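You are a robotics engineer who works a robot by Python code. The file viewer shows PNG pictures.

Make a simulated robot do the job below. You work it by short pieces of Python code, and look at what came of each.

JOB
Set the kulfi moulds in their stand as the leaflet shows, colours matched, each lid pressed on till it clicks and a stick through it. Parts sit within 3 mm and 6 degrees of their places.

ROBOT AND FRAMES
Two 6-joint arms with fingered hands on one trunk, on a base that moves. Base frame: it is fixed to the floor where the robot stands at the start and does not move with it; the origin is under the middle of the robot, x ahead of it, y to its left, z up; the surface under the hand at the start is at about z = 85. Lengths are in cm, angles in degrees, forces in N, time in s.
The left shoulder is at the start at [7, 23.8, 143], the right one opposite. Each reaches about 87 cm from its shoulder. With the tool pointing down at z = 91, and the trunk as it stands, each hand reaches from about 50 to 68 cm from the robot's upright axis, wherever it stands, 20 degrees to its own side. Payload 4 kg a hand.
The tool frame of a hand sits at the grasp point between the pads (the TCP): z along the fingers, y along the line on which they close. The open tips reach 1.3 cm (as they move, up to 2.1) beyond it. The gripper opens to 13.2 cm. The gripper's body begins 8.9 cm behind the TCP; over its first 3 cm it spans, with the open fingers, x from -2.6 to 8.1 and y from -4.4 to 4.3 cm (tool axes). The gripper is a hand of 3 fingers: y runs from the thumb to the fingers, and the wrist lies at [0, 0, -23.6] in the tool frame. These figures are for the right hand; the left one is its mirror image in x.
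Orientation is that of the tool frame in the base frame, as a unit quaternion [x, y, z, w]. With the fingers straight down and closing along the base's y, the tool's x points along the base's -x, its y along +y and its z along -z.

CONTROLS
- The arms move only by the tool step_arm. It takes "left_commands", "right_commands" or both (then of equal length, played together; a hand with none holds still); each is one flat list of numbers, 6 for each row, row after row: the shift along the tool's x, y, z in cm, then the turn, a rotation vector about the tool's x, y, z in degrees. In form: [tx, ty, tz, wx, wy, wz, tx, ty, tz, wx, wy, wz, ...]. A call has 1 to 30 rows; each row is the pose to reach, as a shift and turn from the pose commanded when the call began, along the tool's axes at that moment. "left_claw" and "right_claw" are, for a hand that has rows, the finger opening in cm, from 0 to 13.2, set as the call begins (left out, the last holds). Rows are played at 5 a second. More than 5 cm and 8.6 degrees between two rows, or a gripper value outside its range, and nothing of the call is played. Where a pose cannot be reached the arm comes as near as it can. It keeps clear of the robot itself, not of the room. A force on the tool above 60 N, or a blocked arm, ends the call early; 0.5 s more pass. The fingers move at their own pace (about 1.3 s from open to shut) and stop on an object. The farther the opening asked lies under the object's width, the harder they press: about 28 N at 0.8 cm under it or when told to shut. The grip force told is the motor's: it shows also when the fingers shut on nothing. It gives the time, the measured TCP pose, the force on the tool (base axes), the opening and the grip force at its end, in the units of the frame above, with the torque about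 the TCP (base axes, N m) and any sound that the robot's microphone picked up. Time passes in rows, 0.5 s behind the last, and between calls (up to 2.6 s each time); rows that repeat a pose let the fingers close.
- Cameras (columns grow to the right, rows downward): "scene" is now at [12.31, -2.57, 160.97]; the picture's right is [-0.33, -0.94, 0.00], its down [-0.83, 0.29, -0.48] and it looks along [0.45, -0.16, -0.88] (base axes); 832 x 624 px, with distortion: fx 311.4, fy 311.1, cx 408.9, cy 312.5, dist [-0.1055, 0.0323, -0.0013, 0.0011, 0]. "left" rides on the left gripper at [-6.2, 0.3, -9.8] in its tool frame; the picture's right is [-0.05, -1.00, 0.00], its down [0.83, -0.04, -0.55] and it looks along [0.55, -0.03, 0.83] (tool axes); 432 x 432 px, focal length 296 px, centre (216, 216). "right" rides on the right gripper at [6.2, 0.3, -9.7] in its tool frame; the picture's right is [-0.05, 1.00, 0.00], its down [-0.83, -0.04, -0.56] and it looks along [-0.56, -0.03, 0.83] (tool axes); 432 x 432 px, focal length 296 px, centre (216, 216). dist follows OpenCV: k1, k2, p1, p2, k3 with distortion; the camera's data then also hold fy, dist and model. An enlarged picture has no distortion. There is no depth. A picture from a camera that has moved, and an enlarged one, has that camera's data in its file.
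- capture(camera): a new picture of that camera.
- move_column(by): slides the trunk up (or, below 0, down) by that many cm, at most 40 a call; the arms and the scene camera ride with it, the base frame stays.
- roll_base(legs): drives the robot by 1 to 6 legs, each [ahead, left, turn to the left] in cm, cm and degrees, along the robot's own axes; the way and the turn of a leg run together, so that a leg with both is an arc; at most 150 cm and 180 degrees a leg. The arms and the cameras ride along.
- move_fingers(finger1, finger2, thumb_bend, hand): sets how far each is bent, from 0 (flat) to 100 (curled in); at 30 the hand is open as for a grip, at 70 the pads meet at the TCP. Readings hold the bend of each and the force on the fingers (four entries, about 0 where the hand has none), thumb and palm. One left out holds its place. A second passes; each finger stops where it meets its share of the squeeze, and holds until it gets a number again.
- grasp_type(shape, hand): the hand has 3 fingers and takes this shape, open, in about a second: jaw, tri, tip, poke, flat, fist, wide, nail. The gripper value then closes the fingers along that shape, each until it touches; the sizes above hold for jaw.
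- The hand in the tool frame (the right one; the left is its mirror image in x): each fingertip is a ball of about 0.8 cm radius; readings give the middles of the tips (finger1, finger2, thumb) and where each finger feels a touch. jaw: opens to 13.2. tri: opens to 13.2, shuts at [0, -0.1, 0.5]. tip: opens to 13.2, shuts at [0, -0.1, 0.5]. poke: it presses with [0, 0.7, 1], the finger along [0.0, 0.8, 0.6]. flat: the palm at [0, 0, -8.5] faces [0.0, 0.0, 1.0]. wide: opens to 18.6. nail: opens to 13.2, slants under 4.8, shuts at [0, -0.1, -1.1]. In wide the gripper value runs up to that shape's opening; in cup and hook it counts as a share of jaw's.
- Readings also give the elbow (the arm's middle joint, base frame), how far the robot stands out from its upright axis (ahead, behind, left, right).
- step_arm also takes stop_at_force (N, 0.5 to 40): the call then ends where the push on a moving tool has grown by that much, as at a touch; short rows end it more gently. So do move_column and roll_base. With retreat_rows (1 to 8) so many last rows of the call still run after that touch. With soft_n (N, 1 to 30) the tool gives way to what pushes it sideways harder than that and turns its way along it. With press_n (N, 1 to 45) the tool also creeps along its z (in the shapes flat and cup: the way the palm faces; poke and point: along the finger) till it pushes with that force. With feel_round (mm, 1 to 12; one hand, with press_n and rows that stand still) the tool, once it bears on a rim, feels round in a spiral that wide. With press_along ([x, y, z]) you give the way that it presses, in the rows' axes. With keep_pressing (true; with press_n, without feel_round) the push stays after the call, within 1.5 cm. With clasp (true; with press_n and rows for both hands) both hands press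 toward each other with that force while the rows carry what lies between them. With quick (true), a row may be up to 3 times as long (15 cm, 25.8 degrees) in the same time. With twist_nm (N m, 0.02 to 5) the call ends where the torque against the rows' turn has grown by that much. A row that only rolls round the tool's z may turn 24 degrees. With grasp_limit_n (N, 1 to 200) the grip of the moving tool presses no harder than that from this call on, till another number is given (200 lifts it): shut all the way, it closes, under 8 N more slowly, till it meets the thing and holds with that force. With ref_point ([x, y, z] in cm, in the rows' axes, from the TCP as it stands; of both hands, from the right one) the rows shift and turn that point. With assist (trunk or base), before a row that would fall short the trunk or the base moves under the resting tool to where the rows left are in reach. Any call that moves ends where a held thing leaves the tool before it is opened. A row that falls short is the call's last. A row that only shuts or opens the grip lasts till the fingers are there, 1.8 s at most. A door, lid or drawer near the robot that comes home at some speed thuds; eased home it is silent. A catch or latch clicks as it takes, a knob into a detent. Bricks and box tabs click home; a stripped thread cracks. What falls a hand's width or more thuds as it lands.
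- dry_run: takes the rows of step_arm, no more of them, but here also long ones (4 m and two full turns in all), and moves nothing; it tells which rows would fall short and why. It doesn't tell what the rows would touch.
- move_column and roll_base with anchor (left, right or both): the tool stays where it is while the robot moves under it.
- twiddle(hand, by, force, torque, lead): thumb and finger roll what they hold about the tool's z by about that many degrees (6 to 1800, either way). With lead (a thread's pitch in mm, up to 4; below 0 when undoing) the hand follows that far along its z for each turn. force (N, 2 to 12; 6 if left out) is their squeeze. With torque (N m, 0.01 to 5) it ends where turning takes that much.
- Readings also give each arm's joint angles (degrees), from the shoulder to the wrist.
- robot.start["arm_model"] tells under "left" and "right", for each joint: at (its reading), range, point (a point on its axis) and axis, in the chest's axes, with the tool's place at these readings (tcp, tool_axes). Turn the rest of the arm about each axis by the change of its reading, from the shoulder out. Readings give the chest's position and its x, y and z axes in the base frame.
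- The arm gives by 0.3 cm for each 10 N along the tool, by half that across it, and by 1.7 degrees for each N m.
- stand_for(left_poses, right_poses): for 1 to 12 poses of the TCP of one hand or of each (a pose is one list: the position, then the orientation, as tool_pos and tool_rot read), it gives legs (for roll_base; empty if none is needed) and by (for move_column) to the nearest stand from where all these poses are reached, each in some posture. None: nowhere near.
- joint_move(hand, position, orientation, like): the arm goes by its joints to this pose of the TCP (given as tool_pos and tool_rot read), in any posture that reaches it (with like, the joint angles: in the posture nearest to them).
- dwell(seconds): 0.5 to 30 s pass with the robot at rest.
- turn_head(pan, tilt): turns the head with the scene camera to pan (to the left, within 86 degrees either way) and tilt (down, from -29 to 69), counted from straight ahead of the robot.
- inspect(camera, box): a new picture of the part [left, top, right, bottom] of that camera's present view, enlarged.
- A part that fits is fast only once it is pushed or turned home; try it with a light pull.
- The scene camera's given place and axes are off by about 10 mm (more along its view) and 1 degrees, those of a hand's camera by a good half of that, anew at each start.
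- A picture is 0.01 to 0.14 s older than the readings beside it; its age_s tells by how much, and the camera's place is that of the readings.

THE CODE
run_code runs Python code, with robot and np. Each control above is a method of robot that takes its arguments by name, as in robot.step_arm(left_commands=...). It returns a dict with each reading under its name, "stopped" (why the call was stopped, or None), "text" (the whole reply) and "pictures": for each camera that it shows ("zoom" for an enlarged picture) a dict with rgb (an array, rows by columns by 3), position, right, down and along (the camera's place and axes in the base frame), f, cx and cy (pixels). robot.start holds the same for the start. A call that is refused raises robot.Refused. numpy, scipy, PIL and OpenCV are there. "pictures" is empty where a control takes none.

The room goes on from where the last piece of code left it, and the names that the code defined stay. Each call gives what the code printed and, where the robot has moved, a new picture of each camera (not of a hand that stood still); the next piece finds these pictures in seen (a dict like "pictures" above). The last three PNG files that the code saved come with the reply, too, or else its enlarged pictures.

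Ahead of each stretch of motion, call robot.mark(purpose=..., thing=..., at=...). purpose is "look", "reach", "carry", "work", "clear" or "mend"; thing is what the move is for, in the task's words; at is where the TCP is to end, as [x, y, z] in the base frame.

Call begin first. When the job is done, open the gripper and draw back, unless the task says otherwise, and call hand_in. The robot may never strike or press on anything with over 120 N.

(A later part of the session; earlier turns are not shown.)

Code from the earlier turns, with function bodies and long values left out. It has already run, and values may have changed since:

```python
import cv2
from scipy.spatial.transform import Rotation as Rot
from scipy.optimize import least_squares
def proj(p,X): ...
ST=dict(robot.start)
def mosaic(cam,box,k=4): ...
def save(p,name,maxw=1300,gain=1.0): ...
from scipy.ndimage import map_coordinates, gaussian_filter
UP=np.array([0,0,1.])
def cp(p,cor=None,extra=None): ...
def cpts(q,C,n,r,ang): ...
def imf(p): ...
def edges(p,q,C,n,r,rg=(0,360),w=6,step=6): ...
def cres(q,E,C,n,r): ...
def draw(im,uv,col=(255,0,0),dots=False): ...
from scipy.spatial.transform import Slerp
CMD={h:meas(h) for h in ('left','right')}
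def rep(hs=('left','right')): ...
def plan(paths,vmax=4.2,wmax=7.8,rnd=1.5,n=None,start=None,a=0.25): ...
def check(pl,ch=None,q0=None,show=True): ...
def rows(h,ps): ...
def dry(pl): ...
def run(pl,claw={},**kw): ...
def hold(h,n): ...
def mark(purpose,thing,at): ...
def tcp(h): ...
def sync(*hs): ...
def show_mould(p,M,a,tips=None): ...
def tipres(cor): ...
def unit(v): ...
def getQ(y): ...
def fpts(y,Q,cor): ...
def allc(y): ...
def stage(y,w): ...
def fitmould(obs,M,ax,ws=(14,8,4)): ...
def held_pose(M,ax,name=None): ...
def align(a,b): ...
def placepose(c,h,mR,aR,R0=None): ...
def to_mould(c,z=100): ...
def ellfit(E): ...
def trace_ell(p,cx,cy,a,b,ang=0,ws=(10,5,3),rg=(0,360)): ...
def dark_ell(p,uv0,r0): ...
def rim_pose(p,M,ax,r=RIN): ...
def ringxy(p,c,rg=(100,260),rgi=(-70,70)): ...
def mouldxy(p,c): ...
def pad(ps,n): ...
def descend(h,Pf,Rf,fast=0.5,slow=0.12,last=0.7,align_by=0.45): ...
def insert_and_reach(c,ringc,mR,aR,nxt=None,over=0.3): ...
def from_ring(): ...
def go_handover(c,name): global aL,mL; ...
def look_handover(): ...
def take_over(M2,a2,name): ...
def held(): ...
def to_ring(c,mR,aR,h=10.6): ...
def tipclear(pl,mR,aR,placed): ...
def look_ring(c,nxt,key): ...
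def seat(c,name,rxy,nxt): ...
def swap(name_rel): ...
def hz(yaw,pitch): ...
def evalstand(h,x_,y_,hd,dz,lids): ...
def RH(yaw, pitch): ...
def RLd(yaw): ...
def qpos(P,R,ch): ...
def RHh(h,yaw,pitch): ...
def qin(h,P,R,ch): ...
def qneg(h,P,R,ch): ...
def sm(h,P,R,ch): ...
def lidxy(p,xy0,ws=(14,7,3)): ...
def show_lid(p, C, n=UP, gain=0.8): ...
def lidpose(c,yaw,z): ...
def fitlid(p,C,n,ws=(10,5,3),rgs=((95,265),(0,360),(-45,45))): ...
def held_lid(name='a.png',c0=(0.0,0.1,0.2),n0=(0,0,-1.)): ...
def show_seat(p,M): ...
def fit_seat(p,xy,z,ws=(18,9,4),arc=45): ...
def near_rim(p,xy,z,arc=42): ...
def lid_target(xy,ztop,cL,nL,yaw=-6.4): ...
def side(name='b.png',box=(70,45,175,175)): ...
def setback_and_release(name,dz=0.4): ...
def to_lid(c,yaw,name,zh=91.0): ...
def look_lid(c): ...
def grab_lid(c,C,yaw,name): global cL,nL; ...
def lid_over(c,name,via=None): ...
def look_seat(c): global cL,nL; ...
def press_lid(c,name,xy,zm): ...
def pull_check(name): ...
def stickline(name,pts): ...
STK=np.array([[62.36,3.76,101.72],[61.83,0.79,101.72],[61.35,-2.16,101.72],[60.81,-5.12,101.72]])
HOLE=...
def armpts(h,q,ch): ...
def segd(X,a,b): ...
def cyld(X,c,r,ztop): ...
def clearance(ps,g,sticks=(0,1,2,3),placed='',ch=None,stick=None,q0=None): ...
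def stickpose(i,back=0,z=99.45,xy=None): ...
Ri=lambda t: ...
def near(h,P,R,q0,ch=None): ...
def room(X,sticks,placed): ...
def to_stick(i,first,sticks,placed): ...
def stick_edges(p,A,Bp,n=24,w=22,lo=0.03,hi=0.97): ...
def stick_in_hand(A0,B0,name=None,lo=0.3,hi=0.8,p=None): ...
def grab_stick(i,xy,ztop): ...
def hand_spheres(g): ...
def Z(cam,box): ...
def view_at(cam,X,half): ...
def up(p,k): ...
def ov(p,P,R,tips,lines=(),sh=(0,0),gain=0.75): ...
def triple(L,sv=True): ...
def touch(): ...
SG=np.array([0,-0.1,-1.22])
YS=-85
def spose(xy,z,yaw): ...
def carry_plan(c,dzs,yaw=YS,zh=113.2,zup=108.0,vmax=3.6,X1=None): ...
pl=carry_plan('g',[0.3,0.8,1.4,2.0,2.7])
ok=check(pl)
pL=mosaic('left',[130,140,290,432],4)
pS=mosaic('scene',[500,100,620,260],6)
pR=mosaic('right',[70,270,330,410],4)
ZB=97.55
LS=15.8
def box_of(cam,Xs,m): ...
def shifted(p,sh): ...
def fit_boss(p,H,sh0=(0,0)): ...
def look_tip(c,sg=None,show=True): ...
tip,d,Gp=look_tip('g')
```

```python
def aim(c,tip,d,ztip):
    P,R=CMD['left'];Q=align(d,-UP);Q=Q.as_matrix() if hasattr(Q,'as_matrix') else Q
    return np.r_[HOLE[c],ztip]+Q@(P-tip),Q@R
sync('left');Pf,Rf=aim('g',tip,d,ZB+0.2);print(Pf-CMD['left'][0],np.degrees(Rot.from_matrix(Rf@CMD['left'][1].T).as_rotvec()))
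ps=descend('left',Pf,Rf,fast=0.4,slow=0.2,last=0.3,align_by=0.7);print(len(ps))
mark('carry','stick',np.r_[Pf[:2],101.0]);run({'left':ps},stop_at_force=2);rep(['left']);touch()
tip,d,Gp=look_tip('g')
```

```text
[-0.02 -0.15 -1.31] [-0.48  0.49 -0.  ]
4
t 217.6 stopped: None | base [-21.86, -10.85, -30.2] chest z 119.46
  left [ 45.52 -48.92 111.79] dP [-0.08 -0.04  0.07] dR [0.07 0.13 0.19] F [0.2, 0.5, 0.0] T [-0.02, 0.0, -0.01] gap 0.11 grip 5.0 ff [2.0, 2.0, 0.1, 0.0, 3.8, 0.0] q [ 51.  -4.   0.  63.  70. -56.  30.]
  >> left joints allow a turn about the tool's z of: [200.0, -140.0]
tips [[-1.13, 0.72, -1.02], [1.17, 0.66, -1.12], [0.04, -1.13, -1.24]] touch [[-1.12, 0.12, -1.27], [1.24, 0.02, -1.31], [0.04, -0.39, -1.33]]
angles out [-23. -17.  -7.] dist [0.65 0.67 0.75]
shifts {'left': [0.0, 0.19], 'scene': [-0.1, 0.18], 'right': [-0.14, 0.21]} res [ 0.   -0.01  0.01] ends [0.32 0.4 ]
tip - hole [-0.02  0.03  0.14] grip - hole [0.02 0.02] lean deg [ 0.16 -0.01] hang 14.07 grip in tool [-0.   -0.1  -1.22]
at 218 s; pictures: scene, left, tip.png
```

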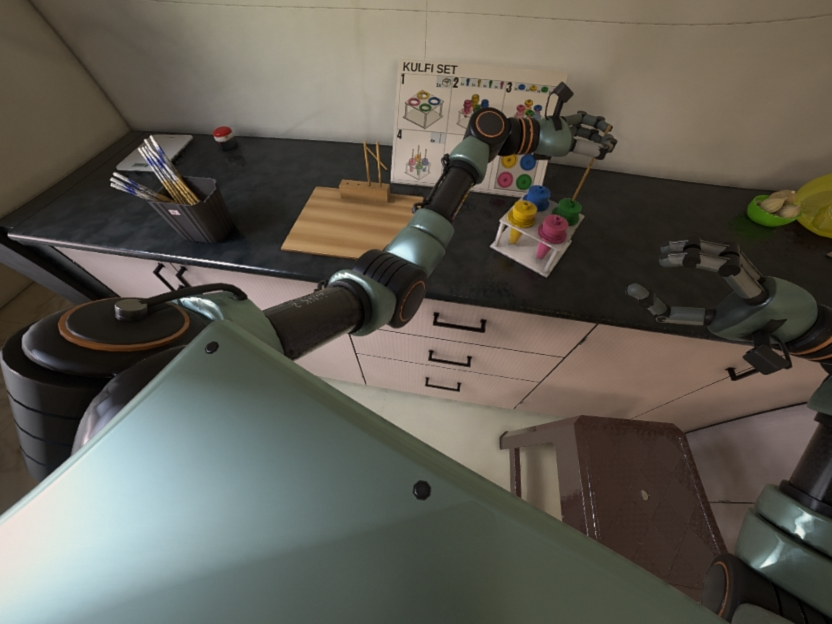

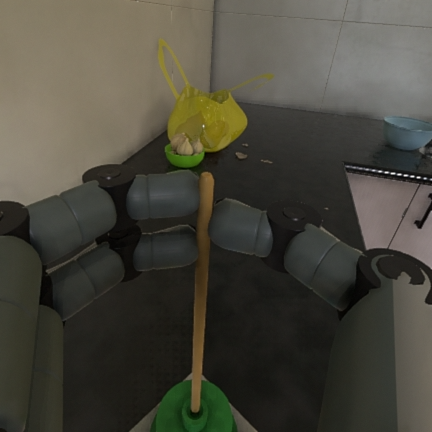

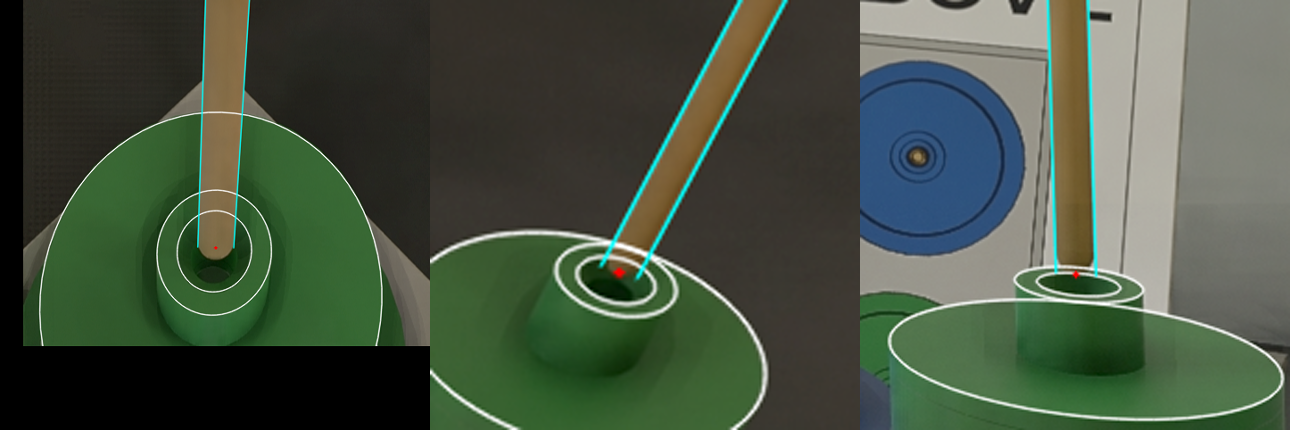

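```python
sync('left');P,R=CMD['left'];Pf=np.r_[P[:2]+[0.0,-0.02],101.2]
ps=descend('left',Pf,R,fast=0.5,slow=0.25,last=0.5);print(len(ps),check({'left':ps}))
print(clearance(ps[-1:],0.2,sticks=()))
mark('carry','stick',Pf);run({'left':ps},stop_at_force=2.5);rep(['left']);touch()
pL=mosaic('left',[110,140,310,400],4);save(pL,'l1.png',gain=1.2)
pS=mosaic('scene',[470,130,610,270],6);save(pS,'s1.png',gain=1.2)
pR=mosaic('right',[70,170,230,400],4);save(np.ascontiguousarray(np.rot90(pR['rgb'])),'r1.png',gain=1.2)
```

```text
left 23 rows; margin 13.9 min [ 47.  -4.   0.  52.  71. -57.  11.] max [ 51.  -4.   0.  62.  81. -53.  29.] step 1.0
23 True
{'lidy': (0.1, 0), 'lidb': (1.1, 0), 'lidg': (1.6, 0), 'lidp': (2.4, 0), 'stand': (3.6, 0)}
t 222.8 stopped: None | base [-21.86, -10.85, -30.2] chest z 119.46
  left [ 45.6  -49.07 101.2 ] dP [-0.08 -0.19  0.  ] dR [-0.03 -0.   -0.01] F [0.6, -0.5, -0.3] T [0.01, -0.01, 0.03] gap 0.11 grip 4.7 ff [2.0, 1.8, 0.0, 0.0, 3.8, 0.0] q [ 47.  -4.   0.  52.  81. -53.  11.]
  >> left joints allow a turn about the tool's z of: [180.0, -160.0]
tips [[-1.13, 0.72, -1.02], [1.17, 0.66, -1.12], [0.04, -1.13, -1.24]] touch [[-1.19, 0.13, -1.25], [1.18, 0.06, -1.3], [0.0, -0.3, -1.3]]
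angles out [-21. -17.  -4.] dist [0.64 0.63 0.83]
at 223 s; pictures: scene, left, l1.png, s1.png, r1.png
```

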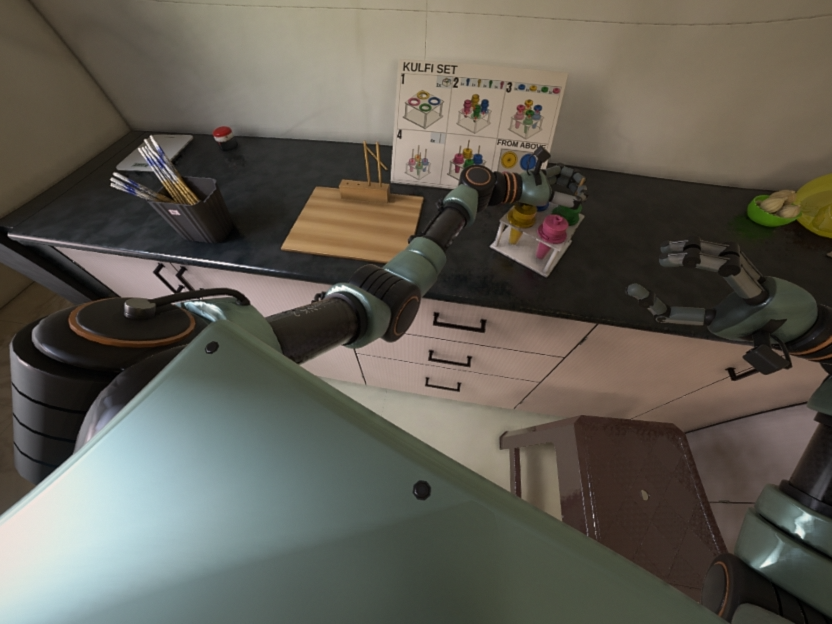

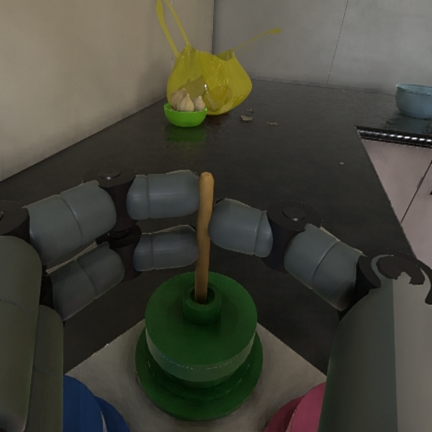

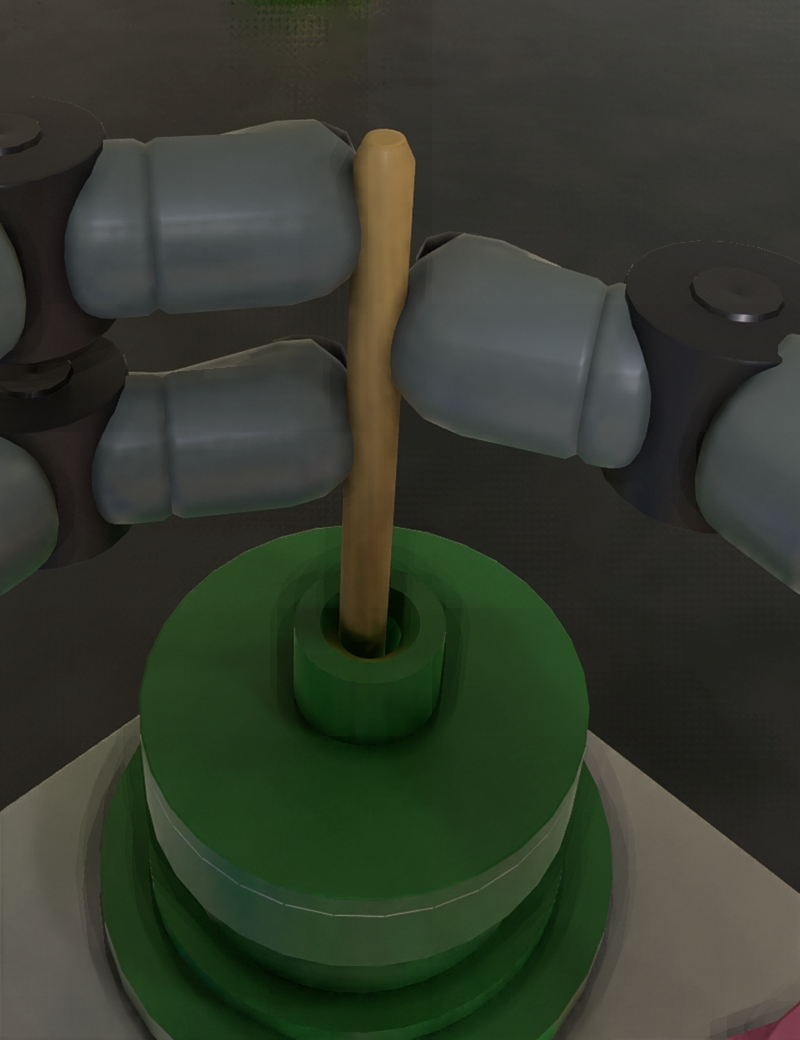

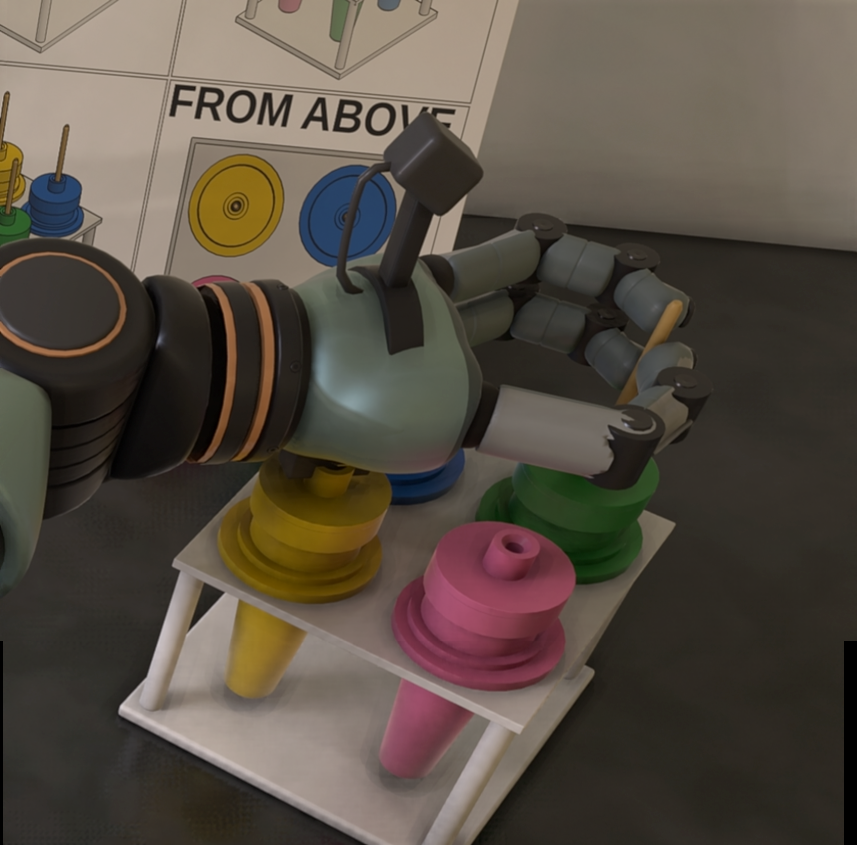

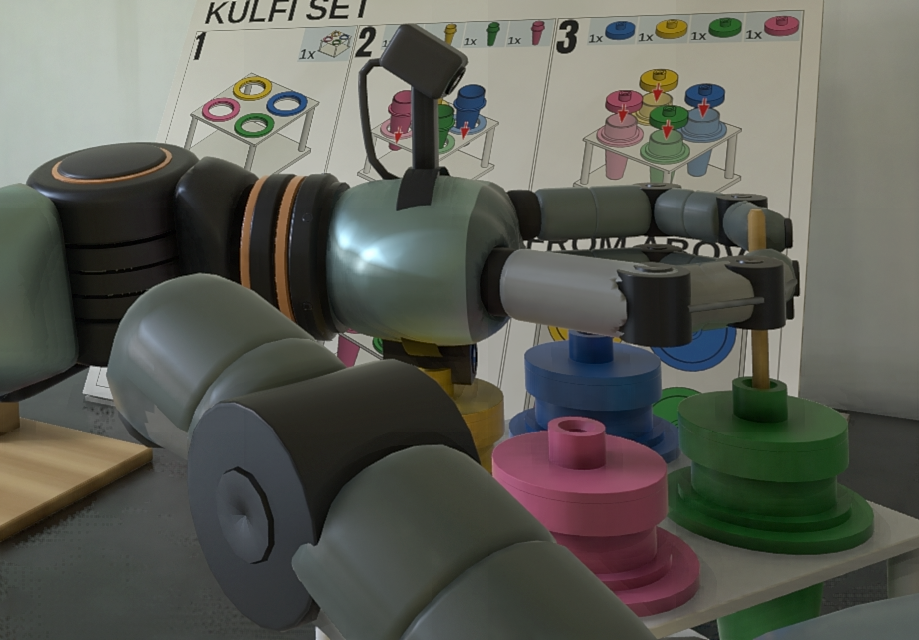

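```python
STK[:,:2]+=[0.04,-0.1];STK[:,2]=101.8
def back_plan(i,sticks,placed,back=1.9):
    P,R=CMD['left'];Pf,Rf=stickpose(i,back,99.8);sl=Slerp([0,1],Rot.from_matrix([R,Rf]));Ri=lambda t:sl(t).as_matrix()
    wp=[(P+[0,0,2.0]-0.6*R[:,2],R),(P+[0.3,0,6.3]-3.5*R[:,2],R),(np.r_[56.5,-17,108.0],Ri(0.6)),(np.r_[Pf[0]-0.3,Pf[1]+0.2,107.3],Ri(0.97)),(Pf,Rf)]
    pl=plan({'left':wp},vmax=3.6,wmax=6,rnd=1.0,a=0.25);ok=check(pl);r=robot.dry_run(left_commands=rows('left',pl['left']))
    if 'every row' not in r['text']:print(r['text']);ok=False
    print(clearance(pl['left'],1.8,sticks=sticks,placed=placed));print(np.round([p for p,r in pl['left']],1).tolist())
    return pl,ok
sync('left');pl,ok=back_plan(2,(2,3),'g')
```

```text
left 21 rows; margin 14.0 min [ 22.  -3.   0.  54.  76. -58.   2.] max [ 46.  54.   0.  79. 133. -48.  32.] step 5.8
{'s2': (0.5, 20), 'lidy': (0.8, 0), 'stg': (0.9, 1), 's3': (1.4, 20), 'lidb': (1.8, 0)}
[[45.6, -48.6, 101.9], [45.6, -48.0, 103.4], [45.6, -46.9, 105.3], [45.9, -45.0, 107.1], [47.0, -41.8, 107.5], [48.3, -38.5, 107.6], [49.6, -35.1, 107.6], [50.9, -31.8, 107.7], [52.1, -28.5, 107.8], [53.4, -25.1, 107.8], [54.7, -21.8, 107.9], [55.9, -18.4, 108.0], [57.0, -15.0, 107.9], [58.0, -11.6, 107.8], [58.9, -8.1, 107.6], [59.9, -4.7, 107.5], [60.7, -1.8, 106.8], [60.9, -1.3, 104.5], [61.0, -1.4, 102.2], [61.1, -1.4, 100.7], [61.1, -1.4, 99.8]]
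at 223 s; pictures: scene
```

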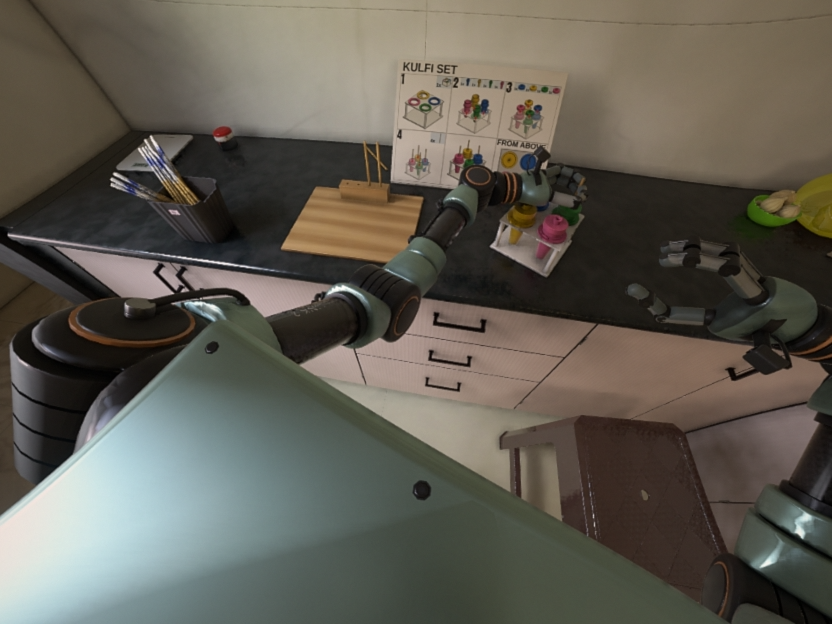

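```python
def hand_spheres(g):
    t=g/2+0.85;S=[]
    for x_,sg in ((1.2,1),(-1.2,1),(0,-1)):
        J=[np.array([x_,sg*t,-1.12]),np.array([x_,sg*(t+2.2),-1.9]),np.array([x_,sg*(5.3+0.35*g),-4.6]),np.array([x_,sg*3.5,-9])]
        for a,b,r0,r1 in zip(J[:-1],J[1:],(0.92,1.2,1.25),(1.2,1.25,1.2)):
            for s in np.linspace(0,1,4):S.append(np.r_[a+(b-a)*s,r0+(r1-r0)*s])
    for y_ in (-1.7,0,1.7):
        for z_ in (-11.2,-13):S.append([0,y_,z_,2.9])
    S+=[[0,0,-16,3.6],[0,0,-19,3.8],[0,0,-23.6,5.5],[-6.6,0,-10.6,2.2]]+[[2.8,y_,z_,1.2] for y_ in (-0.6,0.6) for z_ in (-12,-14)]
    return np.array(S)
mark('clear','stick',CMD['left'][0]);run(hold('left',1),{'left':1.8});rep(['left']);print(ST['left_fingertips'])
pL=mosaic('left',[110,140,310,400],4);save(pL,'l1.png',gain=1.2)
pR=mosaic('right',[70,170,230,400],4);save(np.ascontiguousarray(np.rot90(pR['rgb'])),'r1.png',gain=1.2)
```

```text
t 224.1 stopped: None | base [-21.86, -10.85, -30.2] chest z 119.46
  left [ 45.59 -49.08 101.22] dP [-0.07 -0.16  0.1 ] dR [-0.02 -0.07 -0.05] F [-1.0, -0.1, -0.1] T [0.03, 0.0, -0.02] gap 1.68 grip 0.1 ff [0.1, 0.0, 0.0, 0.0, 0.0, 0.0] q [ 47.  -4.   0.  52.  81. -53.  11.]
  >> left joints allow a turn about the tool's z of: [180.0, -160.0]
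[[-1.14, 1.56, -1.0], [1.26, 1.68, -1.1], [-0.06, -1.77, -1.23]]
at 224 s; pictures: scene, left, l1.png, r1.png
```

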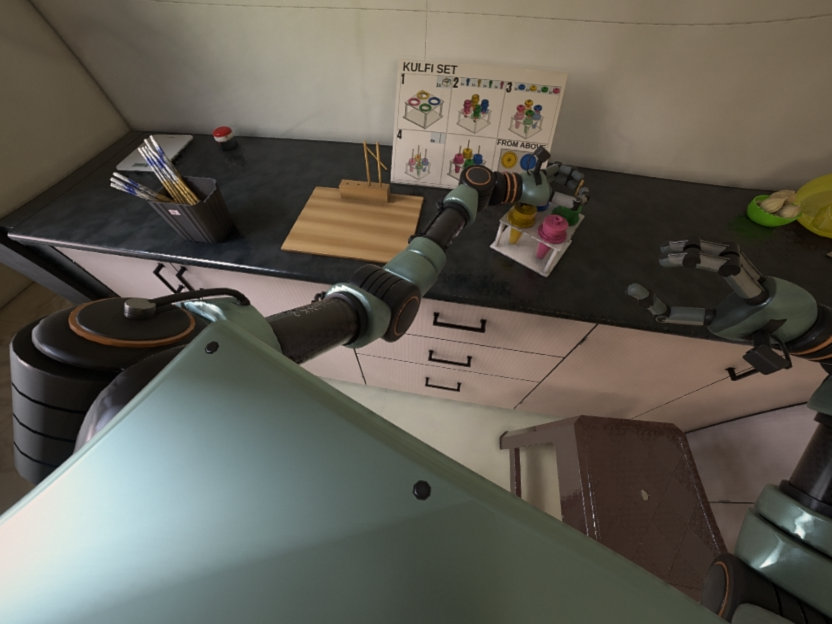

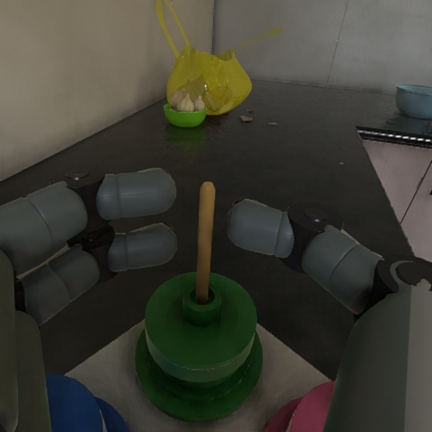

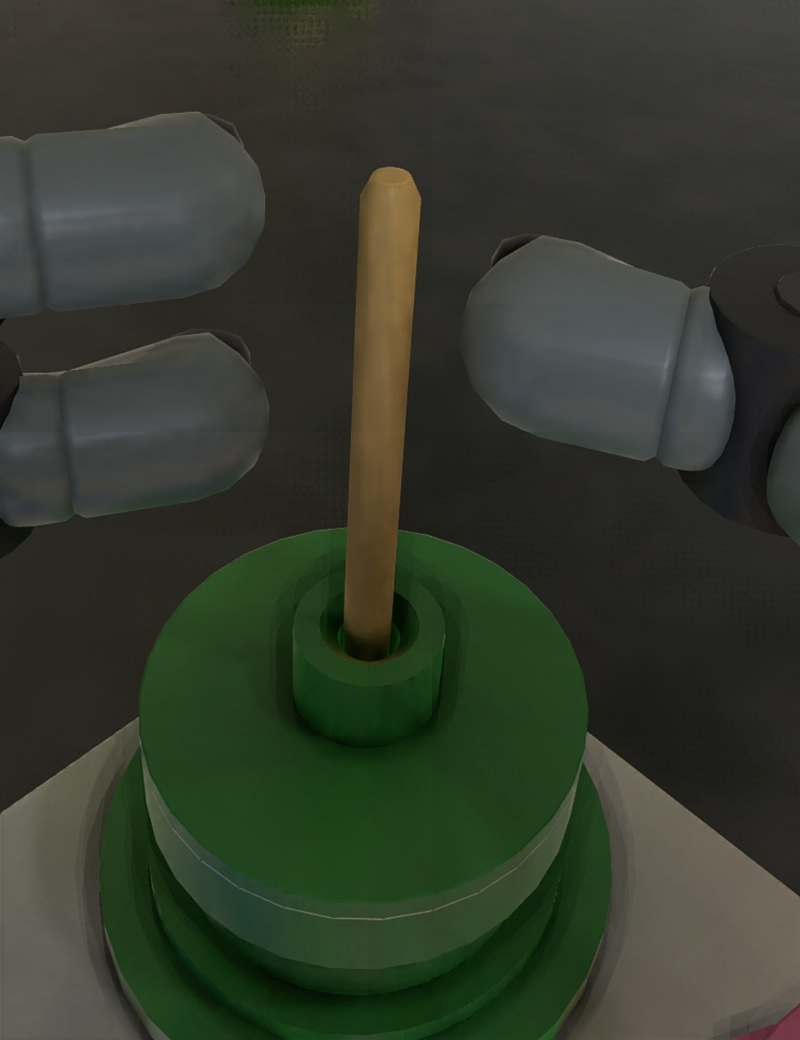

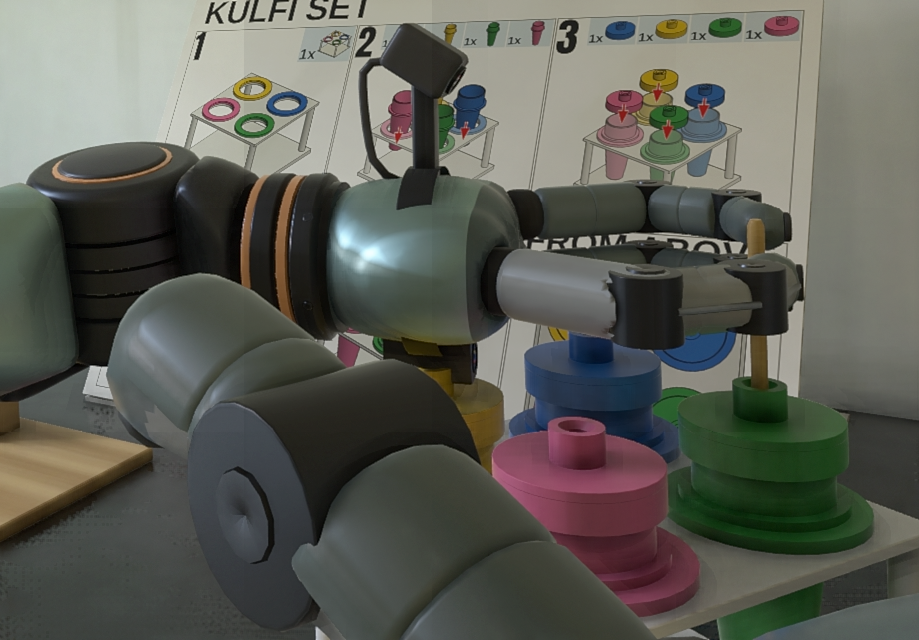

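```python
def go_stick(i,sticks,placed):
    sync('left');pl,ok=back_plan(i,sticks,placed);assert ok
    mark('reach','stick',stickpose(i,0,99.8)[0]);run(pl);rep(['left'])
    P,R=tcp('left');print('model stick in tool',np.round(R.T@(np.r_[STK[i][:2],P[2]]-P),2))
    return triple([(np.r_[STK[i][:2],89.86],STK[i])])
T3=go_stick(2,(2,3),'g')
```

```text
left 21 rows; margin 14.0 min [ 22.  -3.   0.  54.  76. -58.   2.] max [ 46.  54.   0.  79. 133. -48.  32.] step 5.8
{'lidy': (0.3, 0), 'stg': (0.5, 0), 's2': (1.3, 20), 'lidb': (1.8, 0), 'lidg': (2.3, 0)}
[[45.6, -48.6, 102.0], [45.6, -48.0, 103.4], [45.6, -46.9, 105.3], [45.9, -45.0, 107.1], [47.0, -41.8, 107.5], [48.3, -38.5, 107.6], [49.6, -35.2, 107.6], [50.8, -31.8, 107.7], [52.1, -28.5, 107.8], [53.4, -25.1, 107.8], [54.7, -21.8, 107.9], [55.9, -18.4, 108.0], [57.0, -15.0, 107.9], [58.0, -11.6, 107.8], [58.9, -8.1, 107.6], [59.9, -4.7, 107.5], [60.7, -1.8, 106.8], [60.9, -1.3, 104.5], [61.0, -1.4, 102.2], [61.1, -1.4, 100.7], [61.1, -1.4, 99.8]]
t 229.5 stopped: None | base [-21.86, -10.85, -30.2] chest z 119.55
  left [61.28 -1.61 99.79] dP [ 0.15 -0.18 -0.01] dR [-0.22 -0.06 -0.15] F [-0.2, 0.5, -0.3] T [-0.01, -0.02, -0.01] gap 1.73 grip 0.1 ff [0.1, 0.0, 0.0, 0.0, 0.1, 0.0] q [ 23.  48.   0.  61. 132. -50.   2.]
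  >> left joints allow a turn about the tool's z of: [170.0, -170.0]
model stick in tool [ 0.   -0.09  0.54]
at 230 s; pictures: scene, left, z2.png, z1.png, l1.png
```

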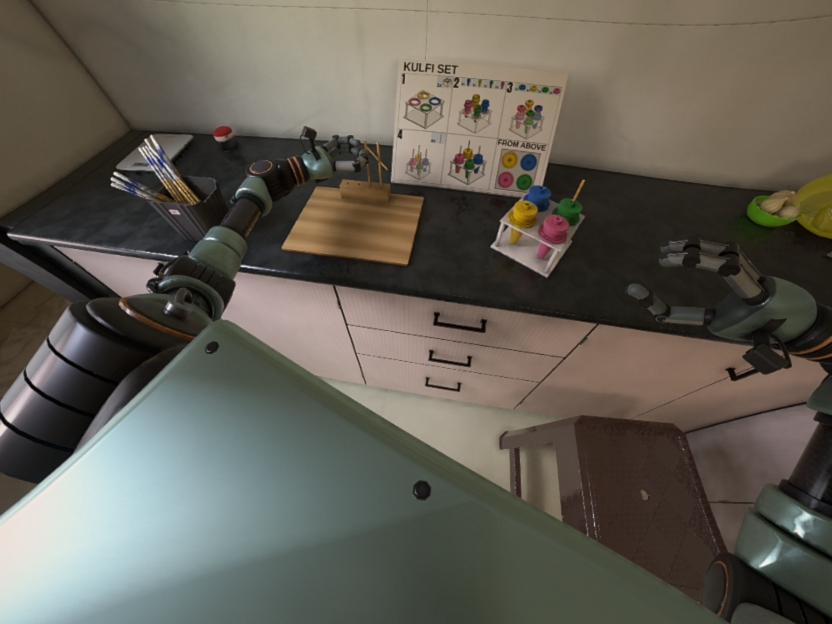

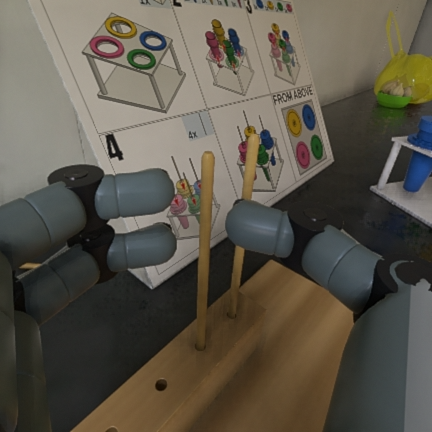

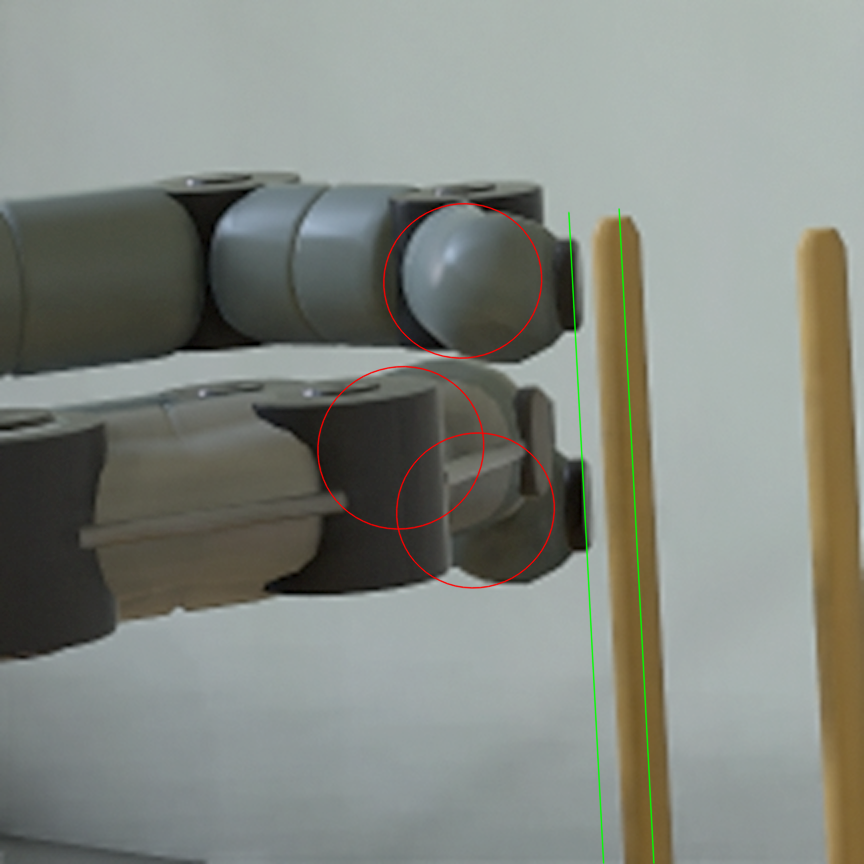

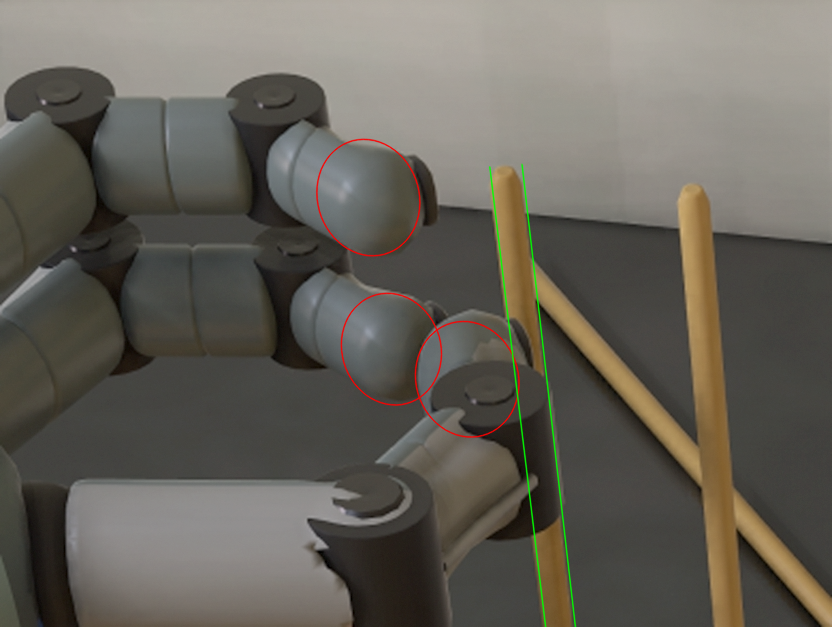

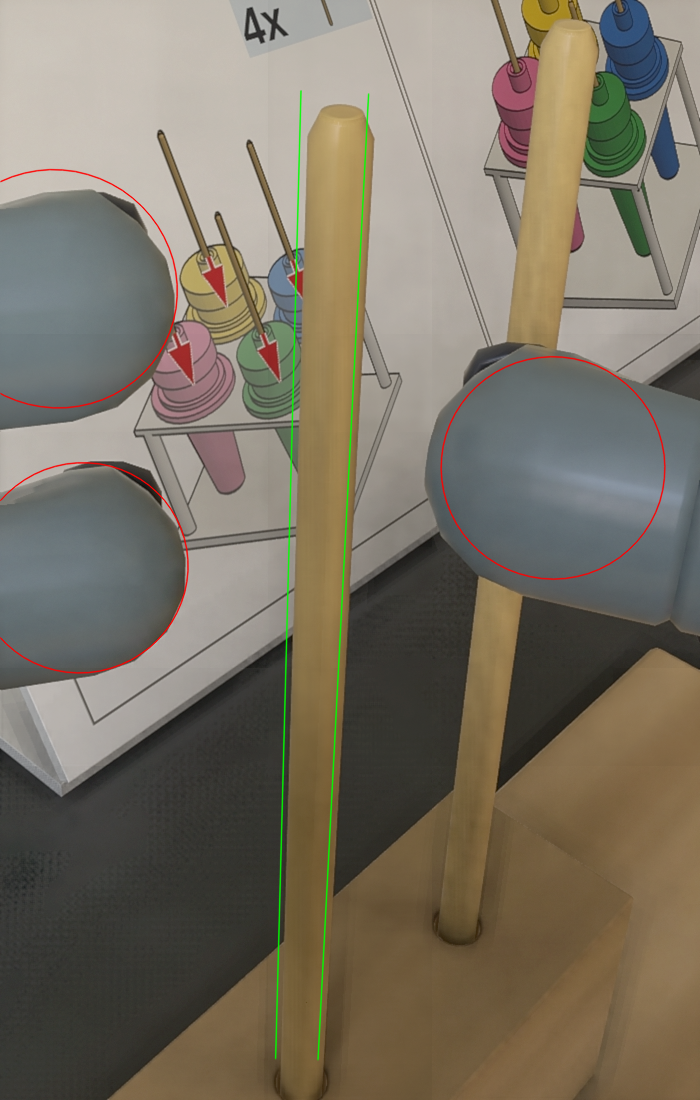

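```python
def move_in(dx,dy,dz):
    sync('left');P,R=CMD['left'];Pf=P+R@np.array([dx,dy,dz])
    pl=plan({'left':[(Pf,R)]},vmax=0.6,wmax=3,rnd=0.2)
    mark('reach','stick',Pf);run(pl,stop_at_force=3);rep(['left']);print(ST['left_fingertips'])
    P,R=tcp('left');X=P+R@np.array([0,-0.08,-1.12])
    return triple([(np.r_[X[:2],89.86],np.r_[X[:2],101.8])])
T3=move_in(0,-0.05,1.59)
```

```text
t 230.6 stopped: None | base [-21.86, -10.85, -30.2] chest z 119.55
  left [61.98 -2.99 99.74] dP [ 0.02 -0.05 -0.01] dR [ 0.05 -0.02  0.03] F [0.5, -0.3, 0.3] T [-0.04, -0.03, 0.02] gap 1.73 grip 0.0 ff [0.0, 0.0, 0.0, 0.1, 0.0, 0.0] q [ 26.  46.   0.  59. 129. -51.   3.]
  >> left joints allow a turn about the tool's z of: [170.0, -170.0]
[[-1.15, 1.71, -1.1], [1.26, 1.68, -1.1], [-0.06, -1.77, -1.23]]
at 231 s; pictures: scene, left, z2.png, z1.png, l1.png
```

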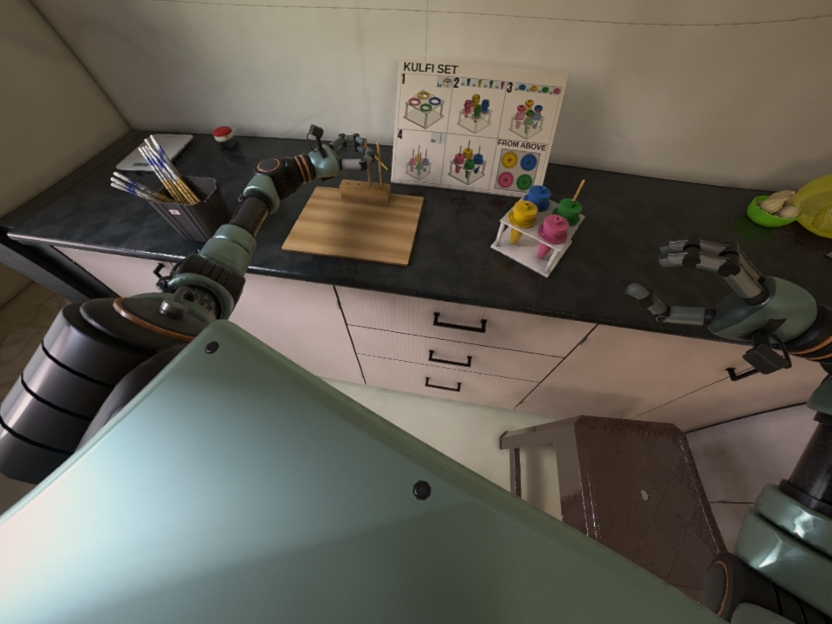

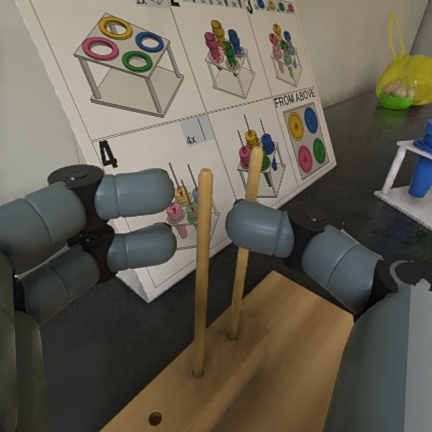

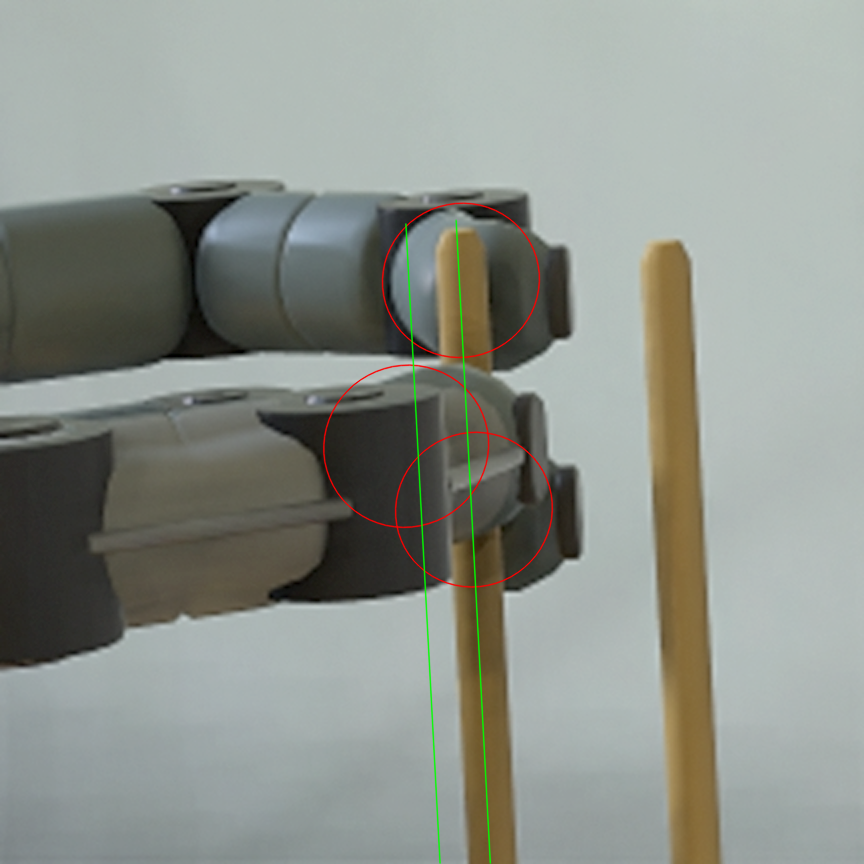

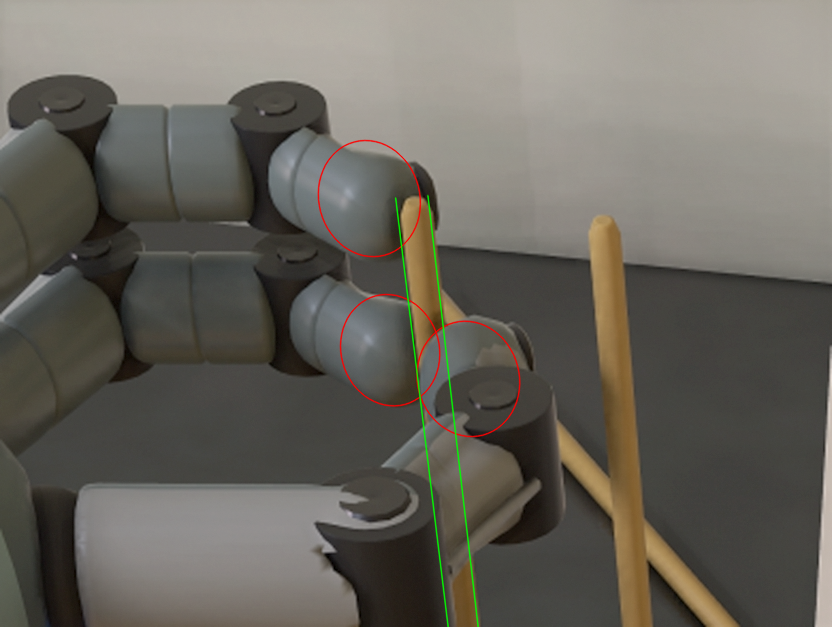

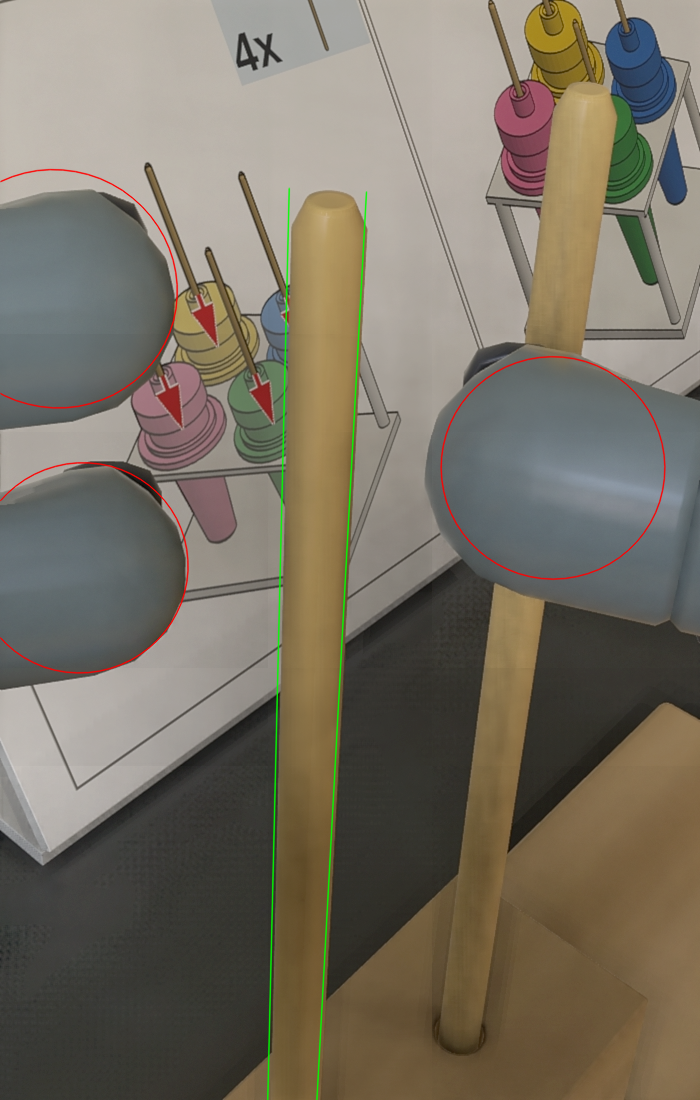

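```python
def close_stick():
    sync('left');mark('reach','stick',CMD['left'][0])
    run(hold('left',1),{'left':0.1},grasp_limit_n=5);rep(['left']);touch()
    ff=ST['left_finger forces'];c=np.array(ST['left_touch'],float)
    zt=(c[0,2]+c[1,2]+2*c[2,2])/4;print('touch z',round(zt,2))
    return min(ff[0],ff[1])>1 and ff[4]>2.5 and abs(zt+1.15)<0.16
def carry(c,sticks,placed,yaw=YS,dzs=(0.3,0.8,1.5,2.3,3.2,4.0,4.8),**kw):
    pl=carry_plan(c,list(dzs),yaw=yaw,**kw);ok=check(pl);r=robot.dry_run(left_commands=rows('left',pl['left']))
    print(r['text'][:60],clearance(pl['left'][7:],0.2,sticks=sticks,placed=placed,stick=(SG+[-2,0,0],SG+[14.1,0,0])))
    assert ok and 'every row' in r['text']
    return pl
sync('left');pl=carry('b',(3,),'g',zh=112.9)
if close_stick():
    pl=carry('b',(3,),'g',zh=112.9);mark('carry','stick',spose(HOLE['b'],100.8,YS)[0]);run(pl);rep(['left']);touch()
    LS=16.05;tip,d,Gp=look_tip('b')
```

```text
left 25 rows; margin 24.2 min [ 24.   4.   0.  58.  79. -61.   3.] max [ 55.  55.   0.  84. 129. -44.  39.] step 7.1
every row is in reach
left fingertips at the last pose, as n {'*lidb': (0.9, 16), '*block': (1.1, 0), '*s3': (2.0, 3), 's3': (3.2, 0), '*lidy': (4.8, 15)}
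t 232.1 stopped: None | base [-21.86, -10.85, -30.2] chest z 119.55
  left [61.96 -2.94 99.71] dP [-0.05 -0.02 -0.07] dR [ 0.17 -0.01  0.13] F [0.8, 0.5, -0.8] T [-0.01, -0.03, -0.02] gap 0.19 grip 4.6 ff [1.8, 1.8, 0.0, 0.0, 3.7, 0.0] q [ 26.  46.   0.  59. 129. -51.   3.]
  >> left joints allow a turn about the tool's z of: [170.0, -170.0]
tips [[-1.23, 0.8, -1.04], [1.27, 0.79, -1.1], [-0.05, -0.94, -1.14]] touch [[-1.3, 0.07, -1.17], [1.01, 0.02, -1.17], [0.02, -0.27, -1.14]]
angles out [-10.  -5.   0.] dist [0.74 0.82 0.67]
touch z -1.15
left 25 rows; margin 24.2 min [ 24.   4.   0.  58.  79. -61.   3.] max [ 55.  55.   0.  84. 129. -44.  39.] step 7.1
every row is in reach
left fingertips at the last pose, as n {'*lidb': (0.9, 16), '*block': (1.1, 0), '*s3': (2.0, 3), 's3': (3.2, 0), '*lidy': (4.8, 15)}
t 238.1 stopped: None | base [-21.86, -10.85, -30.2] chest z 119.57
  left [ 50.2  -43.33 112.75] dP [-0.04 -0.17 -0.15] dR [0.11 0.   0.5 ] F [0.0, 0.2, -0.3] T [0.02, 0.0, 0.0] gap 0.19 grip 5.3 ff [1.9, 1.7, 0.0, 0.0, 3.5, 0.0] q [ 54.   4.   0.  59.  78. -60.  27.]
  >> left joints allow a turn about the tool's z of: [200.0, -140.0]
tips [[-1.23, 0.8, -1.04], [1.27, 0.79, -1.1], [-0.05, -0.94, -1.14]] touch [[-1.16, 0.22, -1.17], [1.25, 0.21, -1.26], [-0.07, -0.31, -1.17]]
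angles out [-13. -15.  -3.] dist [0.6  0.6  0.63]
shifts {'left': [-0.1, 0.29], 'scene': [-0.17, 0.1], 'right': [-0.08, 0.07]} res [ 0.   -0.01  0.01] ends [0.48 0.84]
tip - hole [-0.05 -0.18  0.8 ] grip - hole [-0.02 -0.26] lean deg [ 0.1  -0.31] hang 14.48 grip in tool [-0.   -0.09 -0.95]
at 238 s; pictures: scene, left, tip.png
```

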